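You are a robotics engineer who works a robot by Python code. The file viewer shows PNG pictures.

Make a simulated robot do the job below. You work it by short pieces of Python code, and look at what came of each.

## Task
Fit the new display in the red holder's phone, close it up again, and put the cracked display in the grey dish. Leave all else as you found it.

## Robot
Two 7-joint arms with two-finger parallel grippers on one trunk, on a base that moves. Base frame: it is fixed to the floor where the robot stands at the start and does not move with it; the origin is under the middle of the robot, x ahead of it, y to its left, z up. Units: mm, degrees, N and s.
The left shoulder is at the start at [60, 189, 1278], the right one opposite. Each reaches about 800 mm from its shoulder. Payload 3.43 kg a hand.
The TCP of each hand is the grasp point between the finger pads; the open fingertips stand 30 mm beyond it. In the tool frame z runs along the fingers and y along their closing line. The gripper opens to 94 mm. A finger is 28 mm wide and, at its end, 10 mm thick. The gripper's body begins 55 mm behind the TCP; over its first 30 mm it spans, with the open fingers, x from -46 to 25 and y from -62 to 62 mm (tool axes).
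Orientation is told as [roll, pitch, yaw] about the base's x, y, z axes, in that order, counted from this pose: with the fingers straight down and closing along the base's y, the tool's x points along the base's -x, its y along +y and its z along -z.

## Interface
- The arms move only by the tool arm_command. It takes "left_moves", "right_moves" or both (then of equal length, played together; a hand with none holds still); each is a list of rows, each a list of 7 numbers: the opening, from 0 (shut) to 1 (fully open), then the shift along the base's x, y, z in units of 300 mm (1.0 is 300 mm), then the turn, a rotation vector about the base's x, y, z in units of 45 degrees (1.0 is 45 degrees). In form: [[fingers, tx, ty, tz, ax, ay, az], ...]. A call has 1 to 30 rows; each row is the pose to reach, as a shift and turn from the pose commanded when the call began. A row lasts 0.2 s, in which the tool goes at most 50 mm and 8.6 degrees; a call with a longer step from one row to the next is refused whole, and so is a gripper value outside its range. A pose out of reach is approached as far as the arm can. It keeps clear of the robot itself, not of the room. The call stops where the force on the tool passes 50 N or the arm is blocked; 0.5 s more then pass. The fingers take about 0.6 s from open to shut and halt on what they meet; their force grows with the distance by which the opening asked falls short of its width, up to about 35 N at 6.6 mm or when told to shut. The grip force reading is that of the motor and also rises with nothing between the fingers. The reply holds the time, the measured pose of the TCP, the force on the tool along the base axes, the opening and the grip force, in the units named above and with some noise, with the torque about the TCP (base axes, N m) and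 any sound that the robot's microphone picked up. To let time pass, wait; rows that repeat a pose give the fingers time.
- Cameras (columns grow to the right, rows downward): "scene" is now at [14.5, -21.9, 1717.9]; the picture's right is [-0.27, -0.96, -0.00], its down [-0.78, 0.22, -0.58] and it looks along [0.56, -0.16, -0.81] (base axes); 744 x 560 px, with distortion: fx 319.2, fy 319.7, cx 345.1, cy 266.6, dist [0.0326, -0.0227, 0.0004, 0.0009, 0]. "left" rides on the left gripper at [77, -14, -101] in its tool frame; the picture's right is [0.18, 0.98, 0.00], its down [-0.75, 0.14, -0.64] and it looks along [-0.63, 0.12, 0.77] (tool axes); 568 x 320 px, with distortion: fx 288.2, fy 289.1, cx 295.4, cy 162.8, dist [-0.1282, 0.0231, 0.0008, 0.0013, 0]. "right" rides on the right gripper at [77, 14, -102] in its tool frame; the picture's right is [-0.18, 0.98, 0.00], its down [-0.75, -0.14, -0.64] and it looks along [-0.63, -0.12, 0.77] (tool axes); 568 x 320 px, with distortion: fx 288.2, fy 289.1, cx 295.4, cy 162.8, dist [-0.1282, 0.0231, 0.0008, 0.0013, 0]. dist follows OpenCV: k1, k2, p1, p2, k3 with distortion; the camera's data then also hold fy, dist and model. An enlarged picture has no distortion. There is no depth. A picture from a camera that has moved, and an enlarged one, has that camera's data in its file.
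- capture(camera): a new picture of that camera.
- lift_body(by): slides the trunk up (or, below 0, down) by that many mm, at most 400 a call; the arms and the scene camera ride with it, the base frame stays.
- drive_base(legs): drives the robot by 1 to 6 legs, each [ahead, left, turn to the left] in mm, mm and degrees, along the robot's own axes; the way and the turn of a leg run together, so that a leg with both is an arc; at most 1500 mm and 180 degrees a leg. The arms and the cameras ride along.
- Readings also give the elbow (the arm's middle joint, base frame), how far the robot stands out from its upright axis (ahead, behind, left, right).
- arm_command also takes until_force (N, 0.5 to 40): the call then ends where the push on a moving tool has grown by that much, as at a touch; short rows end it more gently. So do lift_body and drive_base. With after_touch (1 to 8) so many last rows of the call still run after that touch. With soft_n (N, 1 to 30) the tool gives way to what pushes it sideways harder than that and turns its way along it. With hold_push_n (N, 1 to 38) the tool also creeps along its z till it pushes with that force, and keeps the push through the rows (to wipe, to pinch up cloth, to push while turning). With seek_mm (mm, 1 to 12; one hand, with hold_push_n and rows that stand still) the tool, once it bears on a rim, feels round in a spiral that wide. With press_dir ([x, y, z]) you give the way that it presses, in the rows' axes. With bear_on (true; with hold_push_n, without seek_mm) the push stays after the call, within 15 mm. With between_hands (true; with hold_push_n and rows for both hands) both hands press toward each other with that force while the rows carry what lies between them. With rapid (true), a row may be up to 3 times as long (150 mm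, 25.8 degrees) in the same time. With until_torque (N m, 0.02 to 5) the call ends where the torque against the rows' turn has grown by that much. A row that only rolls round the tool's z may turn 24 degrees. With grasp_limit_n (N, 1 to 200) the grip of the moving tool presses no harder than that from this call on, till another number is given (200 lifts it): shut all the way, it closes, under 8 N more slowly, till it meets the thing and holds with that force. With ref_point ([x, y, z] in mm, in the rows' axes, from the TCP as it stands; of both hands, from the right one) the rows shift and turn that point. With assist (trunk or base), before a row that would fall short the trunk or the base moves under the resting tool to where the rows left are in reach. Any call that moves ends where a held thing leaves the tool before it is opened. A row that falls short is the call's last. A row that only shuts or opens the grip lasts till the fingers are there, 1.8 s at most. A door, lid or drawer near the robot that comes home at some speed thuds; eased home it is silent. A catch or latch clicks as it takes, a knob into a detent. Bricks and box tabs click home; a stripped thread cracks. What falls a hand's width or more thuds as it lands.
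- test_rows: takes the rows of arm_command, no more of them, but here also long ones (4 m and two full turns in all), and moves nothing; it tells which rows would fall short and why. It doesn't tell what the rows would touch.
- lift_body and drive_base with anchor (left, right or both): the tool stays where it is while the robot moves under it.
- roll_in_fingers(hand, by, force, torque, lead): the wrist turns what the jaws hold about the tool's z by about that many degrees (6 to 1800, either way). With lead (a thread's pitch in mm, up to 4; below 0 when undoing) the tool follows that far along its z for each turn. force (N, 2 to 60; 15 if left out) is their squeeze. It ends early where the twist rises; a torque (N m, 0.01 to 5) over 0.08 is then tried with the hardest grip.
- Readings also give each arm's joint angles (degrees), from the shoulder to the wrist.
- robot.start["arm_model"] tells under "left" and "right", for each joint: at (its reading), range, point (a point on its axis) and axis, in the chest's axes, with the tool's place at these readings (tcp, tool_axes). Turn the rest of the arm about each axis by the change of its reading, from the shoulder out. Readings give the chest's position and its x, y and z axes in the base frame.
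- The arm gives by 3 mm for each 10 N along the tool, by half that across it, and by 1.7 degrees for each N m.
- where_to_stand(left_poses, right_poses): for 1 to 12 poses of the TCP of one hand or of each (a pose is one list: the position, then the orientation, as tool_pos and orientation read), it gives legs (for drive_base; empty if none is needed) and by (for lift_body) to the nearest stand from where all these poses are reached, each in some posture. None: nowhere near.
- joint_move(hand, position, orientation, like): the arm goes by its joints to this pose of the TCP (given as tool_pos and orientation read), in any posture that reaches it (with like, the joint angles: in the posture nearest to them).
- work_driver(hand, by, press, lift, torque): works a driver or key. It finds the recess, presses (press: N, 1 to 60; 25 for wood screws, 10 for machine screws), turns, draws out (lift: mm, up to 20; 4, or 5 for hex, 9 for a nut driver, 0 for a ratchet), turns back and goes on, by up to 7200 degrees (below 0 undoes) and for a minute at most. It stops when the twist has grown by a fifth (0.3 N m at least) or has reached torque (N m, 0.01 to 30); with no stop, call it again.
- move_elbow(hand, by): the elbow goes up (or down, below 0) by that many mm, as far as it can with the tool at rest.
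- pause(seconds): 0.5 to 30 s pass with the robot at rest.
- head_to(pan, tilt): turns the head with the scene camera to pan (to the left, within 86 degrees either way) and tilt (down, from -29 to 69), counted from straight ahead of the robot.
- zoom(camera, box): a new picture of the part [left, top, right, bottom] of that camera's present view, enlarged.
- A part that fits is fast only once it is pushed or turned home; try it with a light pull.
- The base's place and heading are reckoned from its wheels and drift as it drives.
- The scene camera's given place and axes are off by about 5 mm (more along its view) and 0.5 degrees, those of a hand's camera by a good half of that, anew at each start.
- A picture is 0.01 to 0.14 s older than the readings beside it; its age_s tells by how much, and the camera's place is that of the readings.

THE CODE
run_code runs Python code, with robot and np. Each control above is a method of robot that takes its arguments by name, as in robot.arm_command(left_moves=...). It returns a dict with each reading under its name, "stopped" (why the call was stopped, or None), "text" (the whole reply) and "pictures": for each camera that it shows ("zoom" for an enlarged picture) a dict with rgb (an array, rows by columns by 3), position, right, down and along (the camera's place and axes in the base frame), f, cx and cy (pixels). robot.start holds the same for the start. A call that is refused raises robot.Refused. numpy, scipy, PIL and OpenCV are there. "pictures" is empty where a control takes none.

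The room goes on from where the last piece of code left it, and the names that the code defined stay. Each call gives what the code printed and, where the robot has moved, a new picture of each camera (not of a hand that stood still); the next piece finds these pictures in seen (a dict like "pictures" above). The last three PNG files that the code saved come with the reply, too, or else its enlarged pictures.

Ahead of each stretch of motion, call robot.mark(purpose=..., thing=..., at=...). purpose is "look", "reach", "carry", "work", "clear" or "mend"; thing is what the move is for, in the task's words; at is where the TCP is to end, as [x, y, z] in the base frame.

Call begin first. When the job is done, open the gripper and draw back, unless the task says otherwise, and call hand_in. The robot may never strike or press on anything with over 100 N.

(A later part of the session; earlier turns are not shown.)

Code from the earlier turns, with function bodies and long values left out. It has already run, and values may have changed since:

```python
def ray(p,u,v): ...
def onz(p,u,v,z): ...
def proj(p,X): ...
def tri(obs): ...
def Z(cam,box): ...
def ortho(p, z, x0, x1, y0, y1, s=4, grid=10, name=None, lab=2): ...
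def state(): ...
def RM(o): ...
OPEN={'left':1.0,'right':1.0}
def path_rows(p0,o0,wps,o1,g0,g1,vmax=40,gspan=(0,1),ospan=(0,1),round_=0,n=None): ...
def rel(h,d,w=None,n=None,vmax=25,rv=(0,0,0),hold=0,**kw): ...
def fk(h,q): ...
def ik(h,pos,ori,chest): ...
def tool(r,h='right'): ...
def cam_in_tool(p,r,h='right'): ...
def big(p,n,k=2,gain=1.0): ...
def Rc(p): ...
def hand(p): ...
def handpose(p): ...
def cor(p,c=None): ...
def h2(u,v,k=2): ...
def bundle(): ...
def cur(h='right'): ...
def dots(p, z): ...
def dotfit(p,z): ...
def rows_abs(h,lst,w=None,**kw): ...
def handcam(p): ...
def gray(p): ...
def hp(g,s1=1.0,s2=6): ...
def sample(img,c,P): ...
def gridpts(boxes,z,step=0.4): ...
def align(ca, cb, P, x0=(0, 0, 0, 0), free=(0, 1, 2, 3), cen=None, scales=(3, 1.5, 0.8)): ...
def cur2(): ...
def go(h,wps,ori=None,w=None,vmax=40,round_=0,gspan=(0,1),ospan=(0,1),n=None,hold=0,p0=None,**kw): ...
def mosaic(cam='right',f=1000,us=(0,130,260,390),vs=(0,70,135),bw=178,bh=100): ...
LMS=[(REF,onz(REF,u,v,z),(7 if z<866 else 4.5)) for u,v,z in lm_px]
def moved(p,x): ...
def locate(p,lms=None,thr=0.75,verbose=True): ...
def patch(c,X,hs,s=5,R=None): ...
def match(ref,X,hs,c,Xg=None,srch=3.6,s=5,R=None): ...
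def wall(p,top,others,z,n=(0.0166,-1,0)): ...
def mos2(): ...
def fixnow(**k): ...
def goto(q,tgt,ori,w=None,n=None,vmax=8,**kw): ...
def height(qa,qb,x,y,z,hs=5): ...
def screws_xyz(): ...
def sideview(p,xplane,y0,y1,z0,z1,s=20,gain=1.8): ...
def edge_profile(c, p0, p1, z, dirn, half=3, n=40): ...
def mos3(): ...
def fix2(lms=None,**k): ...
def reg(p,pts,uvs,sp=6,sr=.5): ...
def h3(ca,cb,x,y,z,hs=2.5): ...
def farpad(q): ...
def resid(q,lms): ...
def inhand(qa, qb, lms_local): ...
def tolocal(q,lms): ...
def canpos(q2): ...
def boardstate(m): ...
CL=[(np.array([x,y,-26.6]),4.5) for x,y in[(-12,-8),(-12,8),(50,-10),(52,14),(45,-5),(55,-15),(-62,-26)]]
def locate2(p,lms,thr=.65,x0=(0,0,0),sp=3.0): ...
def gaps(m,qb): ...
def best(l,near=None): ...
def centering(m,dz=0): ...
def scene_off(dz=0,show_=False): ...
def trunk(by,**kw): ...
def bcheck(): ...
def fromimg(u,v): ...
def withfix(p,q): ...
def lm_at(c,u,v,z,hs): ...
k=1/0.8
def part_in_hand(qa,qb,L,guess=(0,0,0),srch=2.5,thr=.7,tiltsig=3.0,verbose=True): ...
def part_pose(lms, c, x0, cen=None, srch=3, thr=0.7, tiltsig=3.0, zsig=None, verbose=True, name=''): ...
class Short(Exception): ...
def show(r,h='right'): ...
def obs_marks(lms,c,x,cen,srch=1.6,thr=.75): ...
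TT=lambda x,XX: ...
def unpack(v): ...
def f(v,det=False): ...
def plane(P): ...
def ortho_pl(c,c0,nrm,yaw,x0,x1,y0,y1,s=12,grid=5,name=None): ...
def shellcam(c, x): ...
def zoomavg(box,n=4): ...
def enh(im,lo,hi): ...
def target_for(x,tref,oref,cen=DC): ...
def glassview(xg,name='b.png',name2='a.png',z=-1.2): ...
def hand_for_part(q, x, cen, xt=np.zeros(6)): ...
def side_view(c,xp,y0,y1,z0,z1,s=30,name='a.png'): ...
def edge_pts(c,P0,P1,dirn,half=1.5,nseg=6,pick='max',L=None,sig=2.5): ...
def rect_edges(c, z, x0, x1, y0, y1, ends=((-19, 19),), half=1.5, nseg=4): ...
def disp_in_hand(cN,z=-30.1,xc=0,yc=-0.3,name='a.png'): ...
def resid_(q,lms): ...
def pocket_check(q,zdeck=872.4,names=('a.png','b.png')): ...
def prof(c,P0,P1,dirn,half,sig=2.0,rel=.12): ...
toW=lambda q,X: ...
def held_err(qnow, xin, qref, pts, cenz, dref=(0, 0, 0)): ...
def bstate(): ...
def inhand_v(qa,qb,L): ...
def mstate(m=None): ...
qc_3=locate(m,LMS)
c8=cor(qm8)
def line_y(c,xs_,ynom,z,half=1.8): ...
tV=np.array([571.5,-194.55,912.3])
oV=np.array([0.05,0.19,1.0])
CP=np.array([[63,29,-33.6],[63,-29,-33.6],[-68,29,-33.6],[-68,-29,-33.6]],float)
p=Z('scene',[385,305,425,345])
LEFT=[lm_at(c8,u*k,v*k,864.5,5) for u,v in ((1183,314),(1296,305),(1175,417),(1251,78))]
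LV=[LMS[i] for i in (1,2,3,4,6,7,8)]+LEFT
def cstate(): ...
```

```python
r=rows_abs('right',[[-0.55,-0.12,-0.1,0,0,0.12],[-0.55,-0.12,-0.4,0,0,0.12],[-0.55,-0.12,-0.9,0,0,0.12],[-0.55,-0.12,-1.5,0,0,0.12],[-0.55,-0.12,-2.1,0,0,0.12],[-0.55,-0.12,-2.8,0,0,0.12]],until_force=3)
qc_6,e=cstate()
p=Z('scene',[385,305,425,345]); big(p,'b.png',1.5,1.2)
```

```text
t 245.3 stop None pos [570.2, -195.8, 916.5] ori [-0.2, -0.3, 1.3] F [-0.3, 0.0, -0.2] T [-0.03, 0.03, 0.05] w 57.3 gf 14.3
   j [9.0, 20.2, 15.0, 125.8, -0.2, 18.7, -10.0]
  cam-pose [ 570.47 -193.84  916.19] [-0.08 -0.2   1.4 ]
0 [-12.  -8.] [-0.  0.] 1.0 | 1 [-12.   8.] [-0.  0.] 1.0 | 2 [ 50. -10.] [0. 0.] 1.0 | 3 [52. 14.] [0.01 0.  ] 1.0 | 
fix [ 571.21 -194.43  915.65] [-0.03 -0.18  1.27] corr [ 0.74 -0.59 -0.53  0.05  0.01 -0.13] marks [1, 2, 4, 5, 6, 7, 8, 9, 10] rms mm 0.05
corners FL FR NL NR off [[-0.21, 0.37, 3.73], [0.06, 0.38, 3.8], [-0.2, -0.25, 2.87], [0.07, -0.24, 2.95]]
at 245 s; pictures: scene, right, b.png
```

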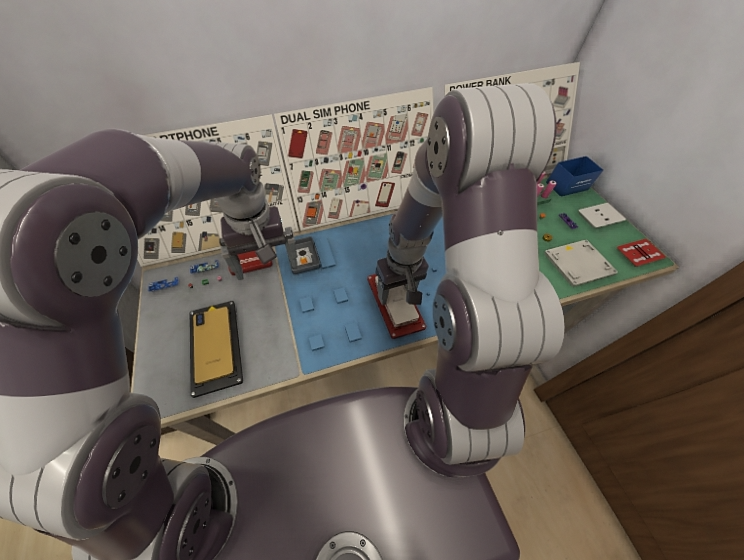

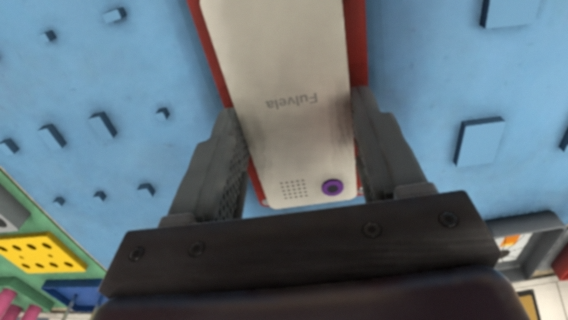

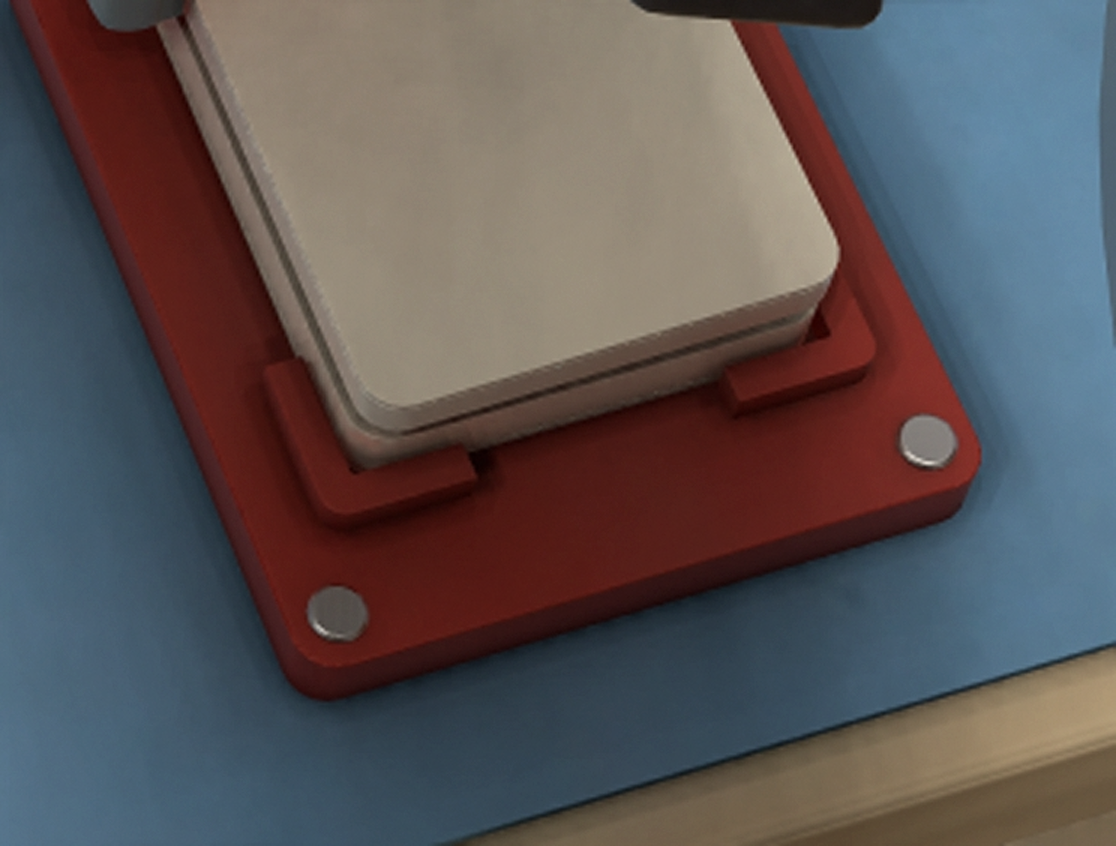

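```python
robot.mark(purpose='work',thing="phone's back cover (press home)",at=[571.5,-194.5,912.3])
zs_=[-0.4,-1.0,-1.7,-2.4,-3.1,-3.8,-4.5,-5.2,-5.9,-6.6,-7.3,-8.0]
r=rows_abs('right',[[0.1*u,-0.03*u,z,0,0.25*u,-0.3*u] for z,u in zip(zs_,[0.5]+[1]*11)],until_force=11)
qc_7,e=cstate()
p=Z('scene',[385,305,425,345]); big(p,'b.png',1.5,1.2)
```

```text
t 248.2 stop stopped in row 12 (right hand): the force on the tool changed by as much as was asked; the commanded pose now lies on the row's line, as far along as the tool got pos [571.5, -195.6, 913.1] ori [0.2, 0.3, 0.8] F [0.0, 0.2, -1.2] T [0.07, 0.0, 0.01] w 57.3 gf 14.4
   > heard: snap
   > stopped in row 12 (right hand): the force on the tool changed by as much as was asked; the commanded pose now lies on the row's line, as far along as the tool got
   j [9.2, 21.0, 15.1, 125.2, 0.4, 19.0, -10.2]
  cam-pose [ 571.33 -194.83  913.11] [0.31 0.31 0.84]
0 [-12.  -8.] [-0.01  0.  ] 1.0 | 1 [-12.   8.] [ 0. -0.] 1.0 | 2 [ 50. -10.] [-0.    0.01] 1.0 | 3 [52. 14.] [0.01 0.01] 1.0 | 
fix [ 571.85 -194.69  912.37] [0.27 0.33 0.79] corr [ 0.51  0.15 -0.74 -0.04  0.02 -0.04] marks [1, 2, 4, 5, 6, 7, 8, 9, 10] rms mm 0.06
corners FL FR NL NR off [[0.37, -0.23, 0.03], [0.16, -0.24, -0.19], [0.36, 0.24, 0.35], [0.15, 0.23, 0.12]]
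at 248 s; pictures: scene, right, b.png
```

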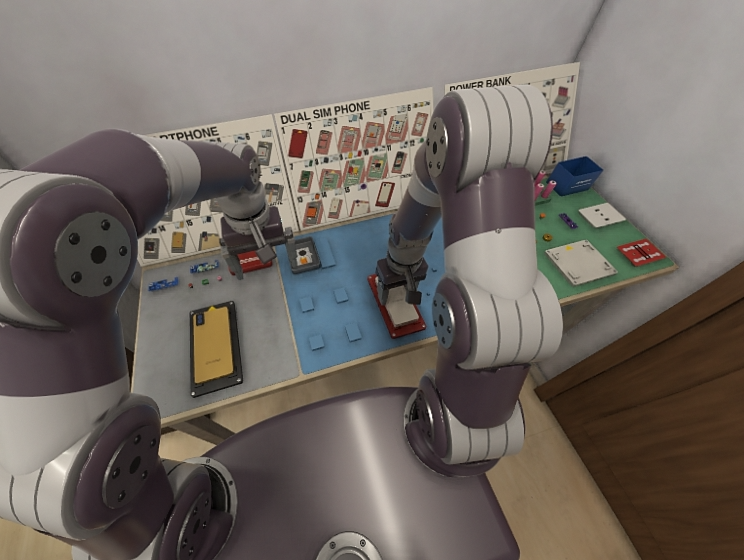

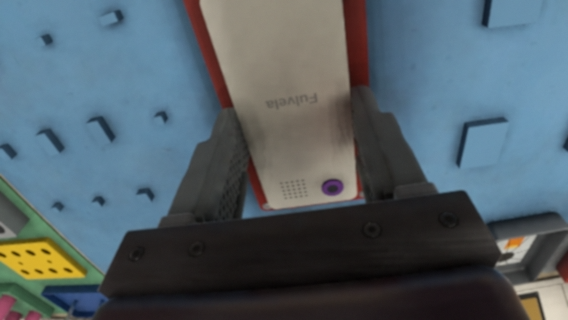

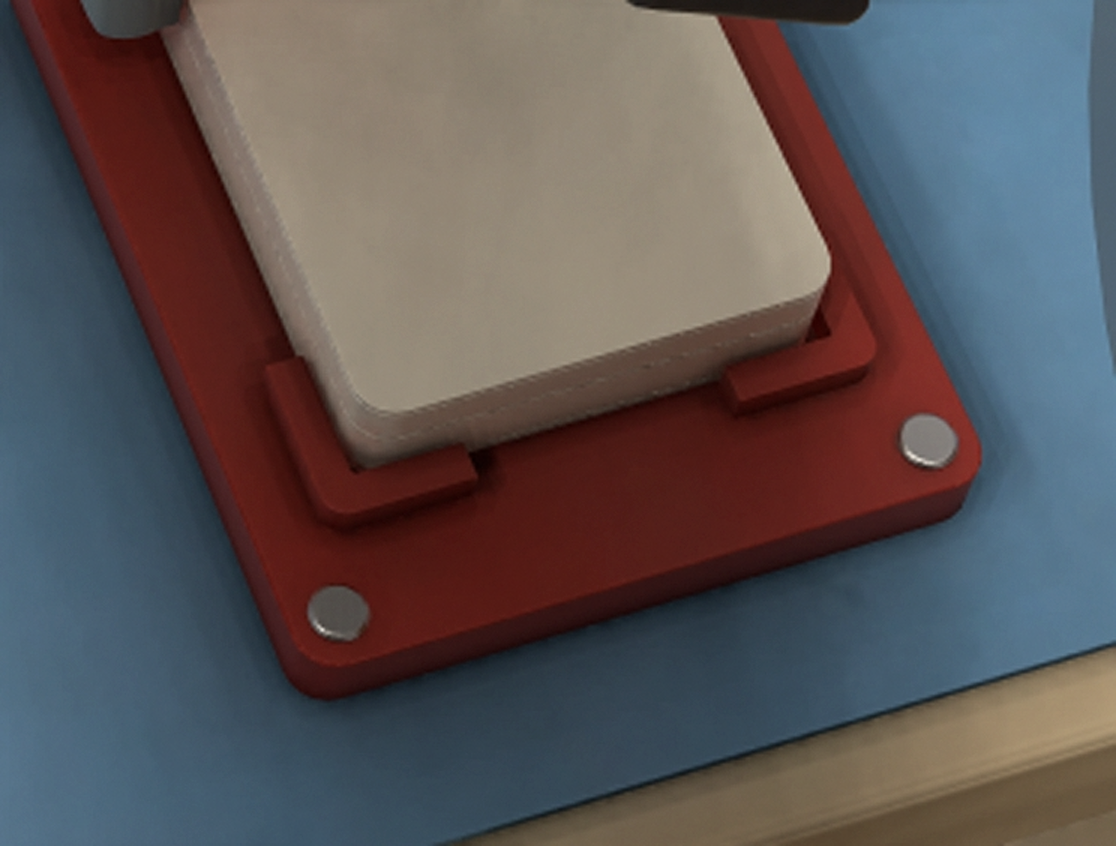

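```python
r=rows_abs('right',[[0,0,0.2*(i+1)] for i in range(7)],until_force=2)
qc_8,e=cstate()
```

```text
t 250.2 stop stopped in row 7 (right hand): the force on the tool changed by as much as was asked; the commanded pose now lies on the row's line, as far along as the tool got pos [571.5, -195.6, 913.1] ori [0.2, 0.4, 0.8] F [-1.3, 0.0, -0.9] T [0.23, -0.05, 0.0] w 57.3 gf 14.5
   > stopped in row 7 (right hand): the force on the tool changed by as much as was asked; the commanded pose now lies on the row's line, as far along as the tool got
   j [9.1, 21.0, 15.1, 125.1, 0.1, 19.1, -9.9]
  cam-pose [ 571.32 -194.76  913.14] [0.23 0.38 0.84]
0 [-12.  -8.] [-0.01  0.  ] 1.0 | 1 [-12.   8.] [-0.01 -0.01] 1.0 | 2 [ 50. -10.] [ 0.01 -0.  ] 1.0 | 3 [52. 14.] [ 0.03 -0.  ] 0.99 | 
fix [ 571.88 -194.65  912.38] [0.2 0.4 0.8] corr [ 0.56  0.11 -0.75 -0.03  0.02 -0.04] marks [1, 2, 4, 5, 6, 7, 8, 9, 10] rms mm 0.06
corners FL FR NL NR off [[0.36, -0.23, -0.07], [0.16, -0.23, -0.23], [0.35, 0.22, 0.41], [0.15, 0.22, 0.26]]
at 250 s; pictures: scene, 1510_zoom.png, 1511_zoom.png, 1512_zoom.png
```

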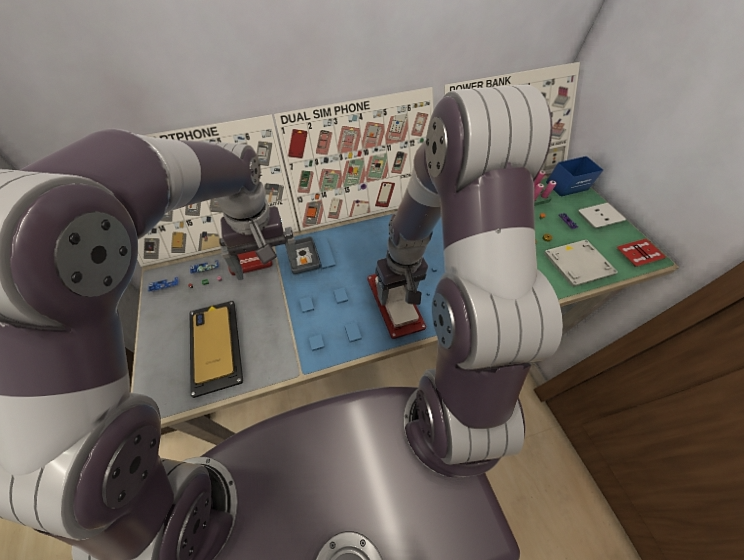

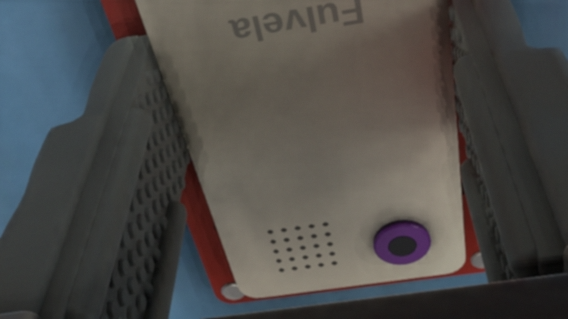

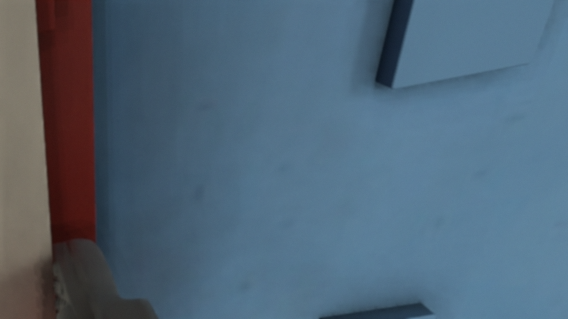

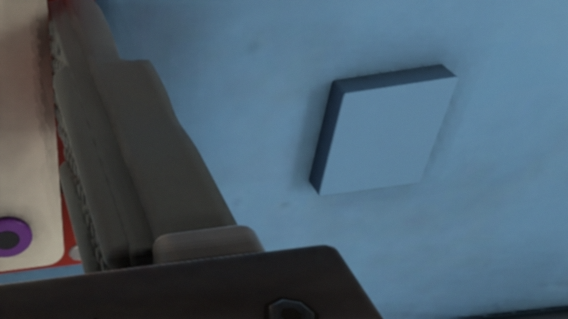

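```python
robot.mark(purpose='clear',thing='the closed phone',at=[572,-195,1030])
rows=[[w/94,0,0,z/300,0,0,0] for w,z in ((60,0),(68,0),(80,4),(94,16),(94,38),(94,64),(94,89),(94,107),(94,116),(94,118))]
tr=robot.test_rows(right_moves=rows)['text'];assert 'every row' in tr
r=robot.arm_command(right_moves=rows);OPEN['right']=1.0;show(r)
p=Z('scene',[270,205,450,360]); big(p,'a.png',2,1.2)
p=Z('right',[190,0,400,125]); big(p,'b.png',2.5,1.2)
p=Z('scene',[362,262,432,342]); big(p,'c.png',1.5,1.2)
```

```text
t 252.5 stop None pos [570.6, -195.4, 1031.6] ori [-0.1, 0.1, 0.8] F [0.4, 0.2, -0.3] T [0.01, 0.01, 0.01] w 93.8 gf 0.0
   j [8.9, 7.3, 5.3, 124.7, -0.2, 42.8, -9.5]
at 252 s; pictures: scene, right, a.png, b.png, c.png
```

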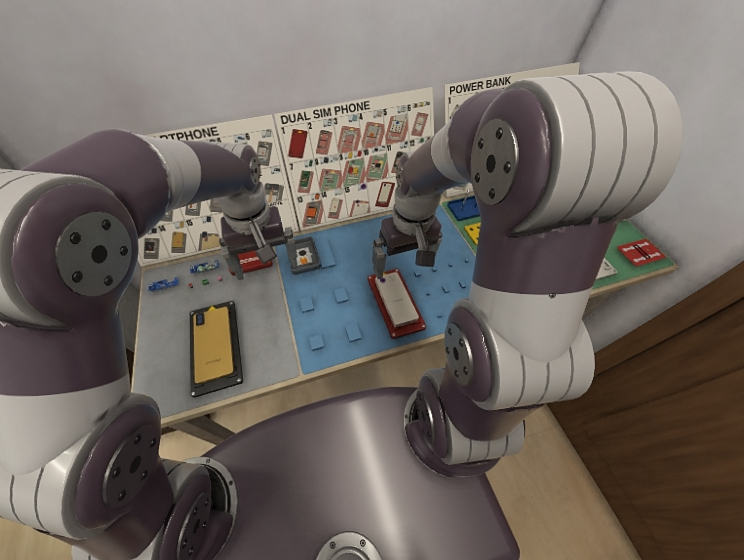

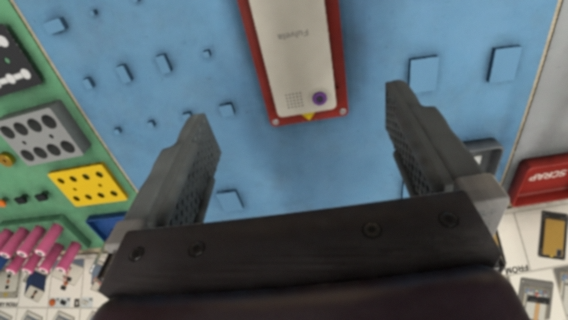

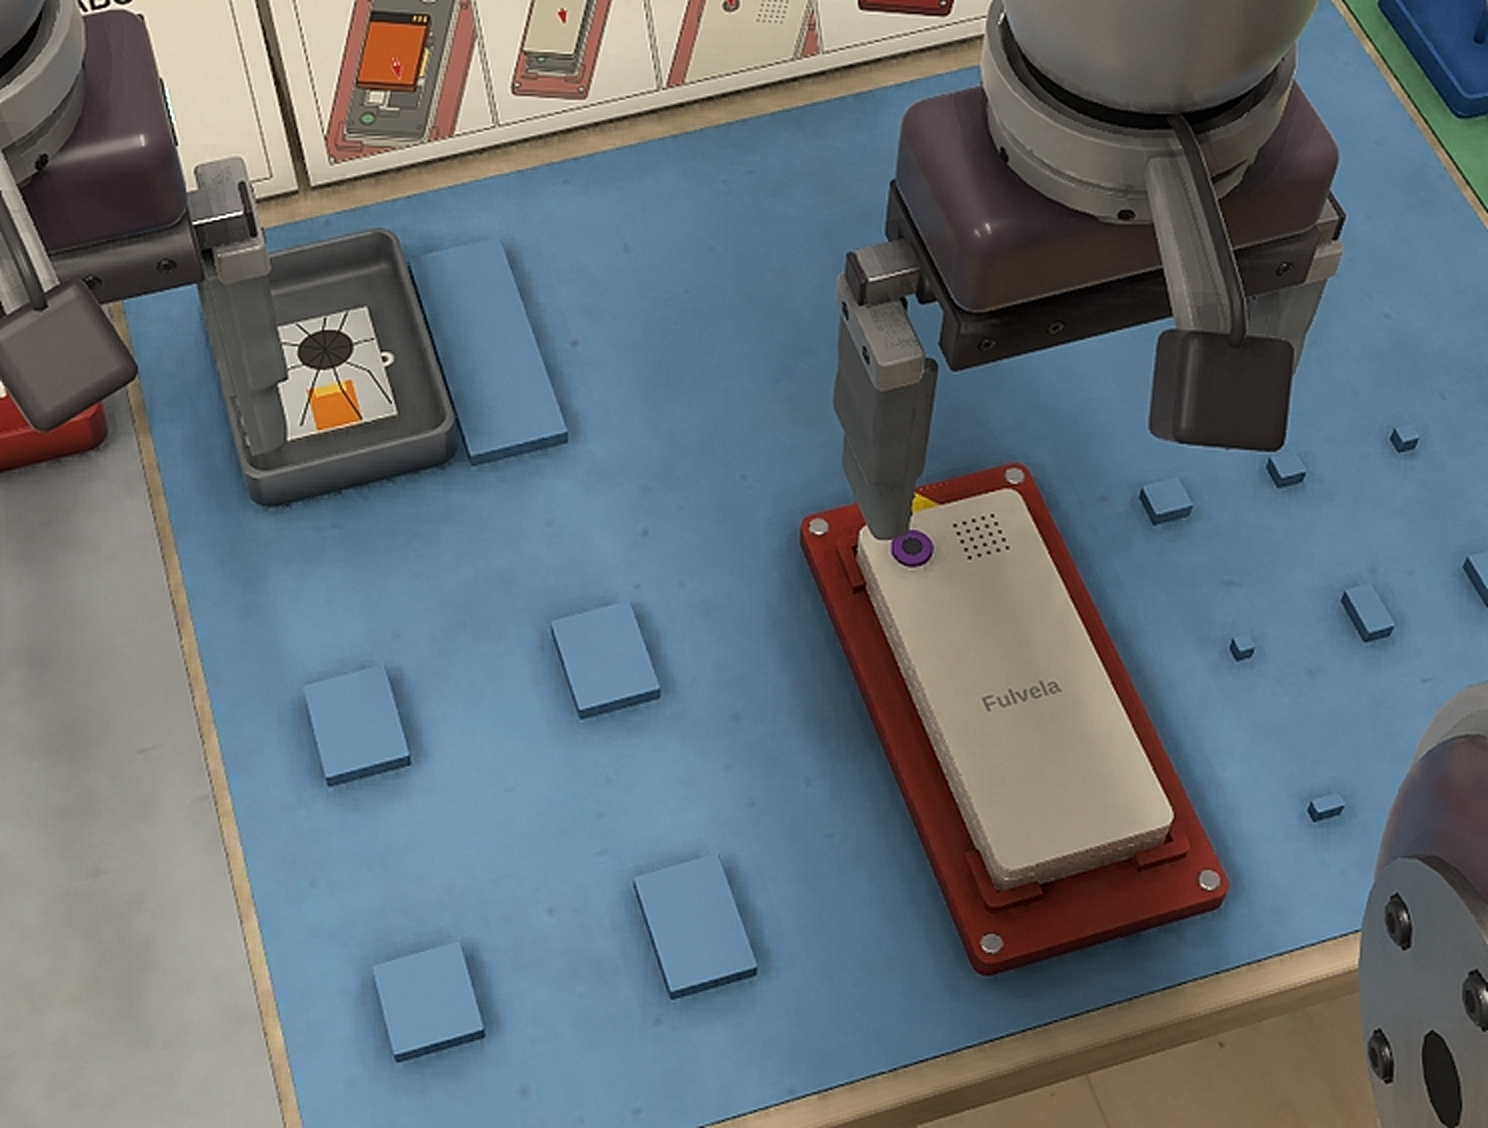

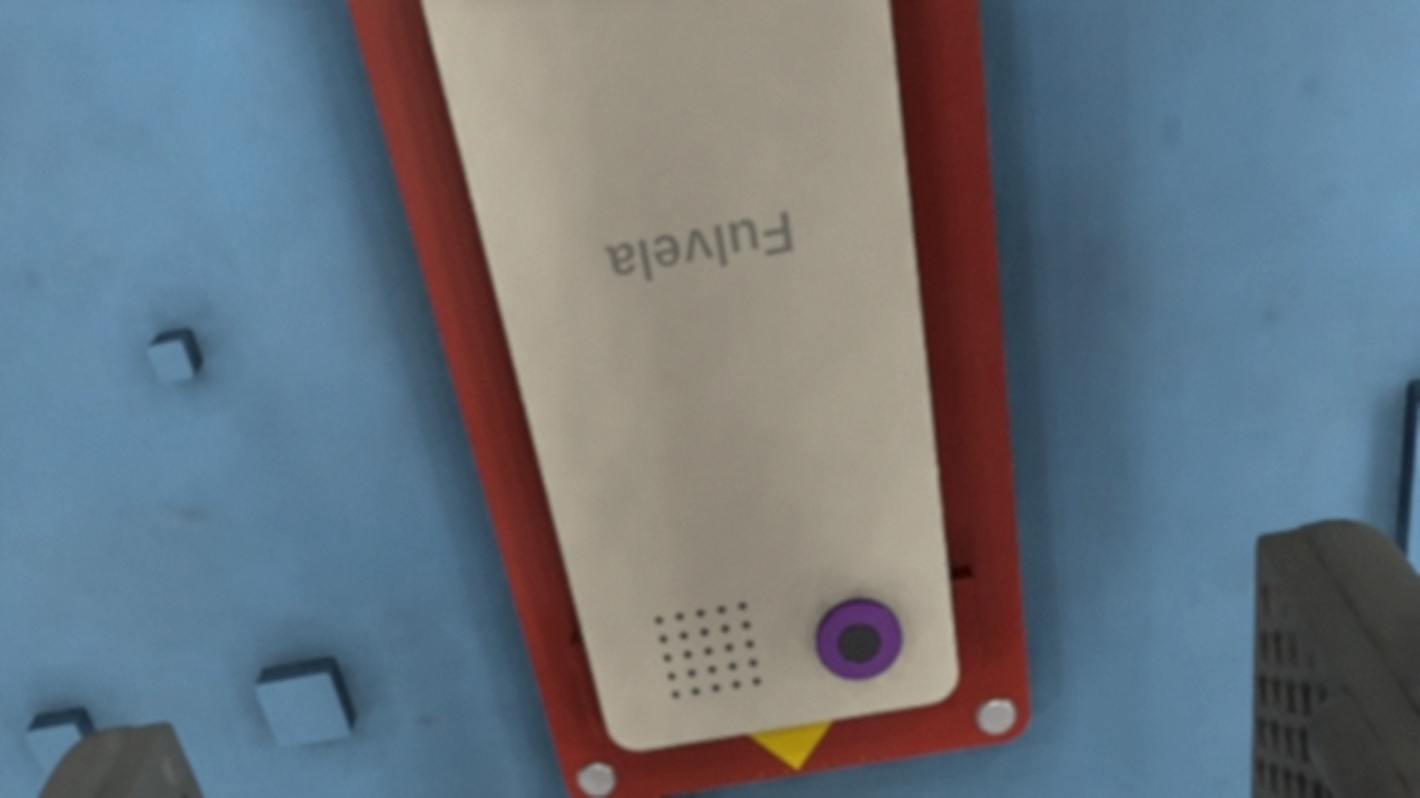

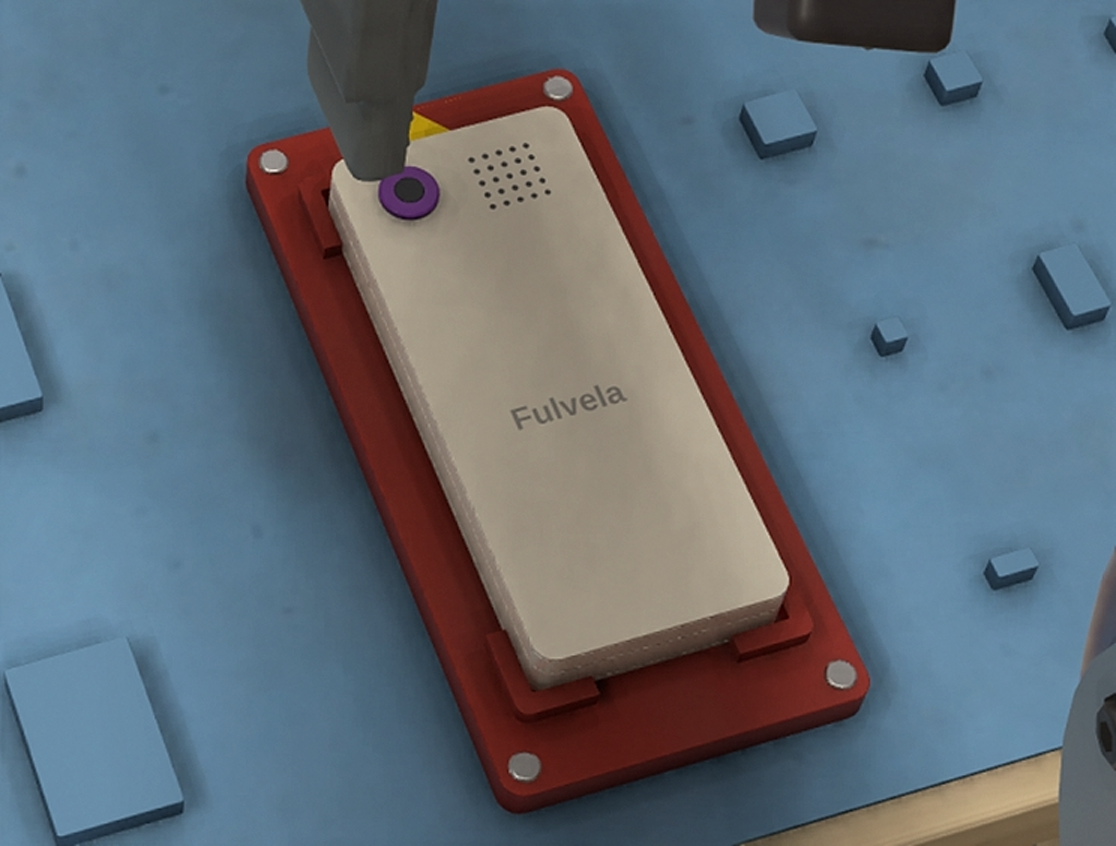

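Request:
hand_in()

```text
Handed in.
```

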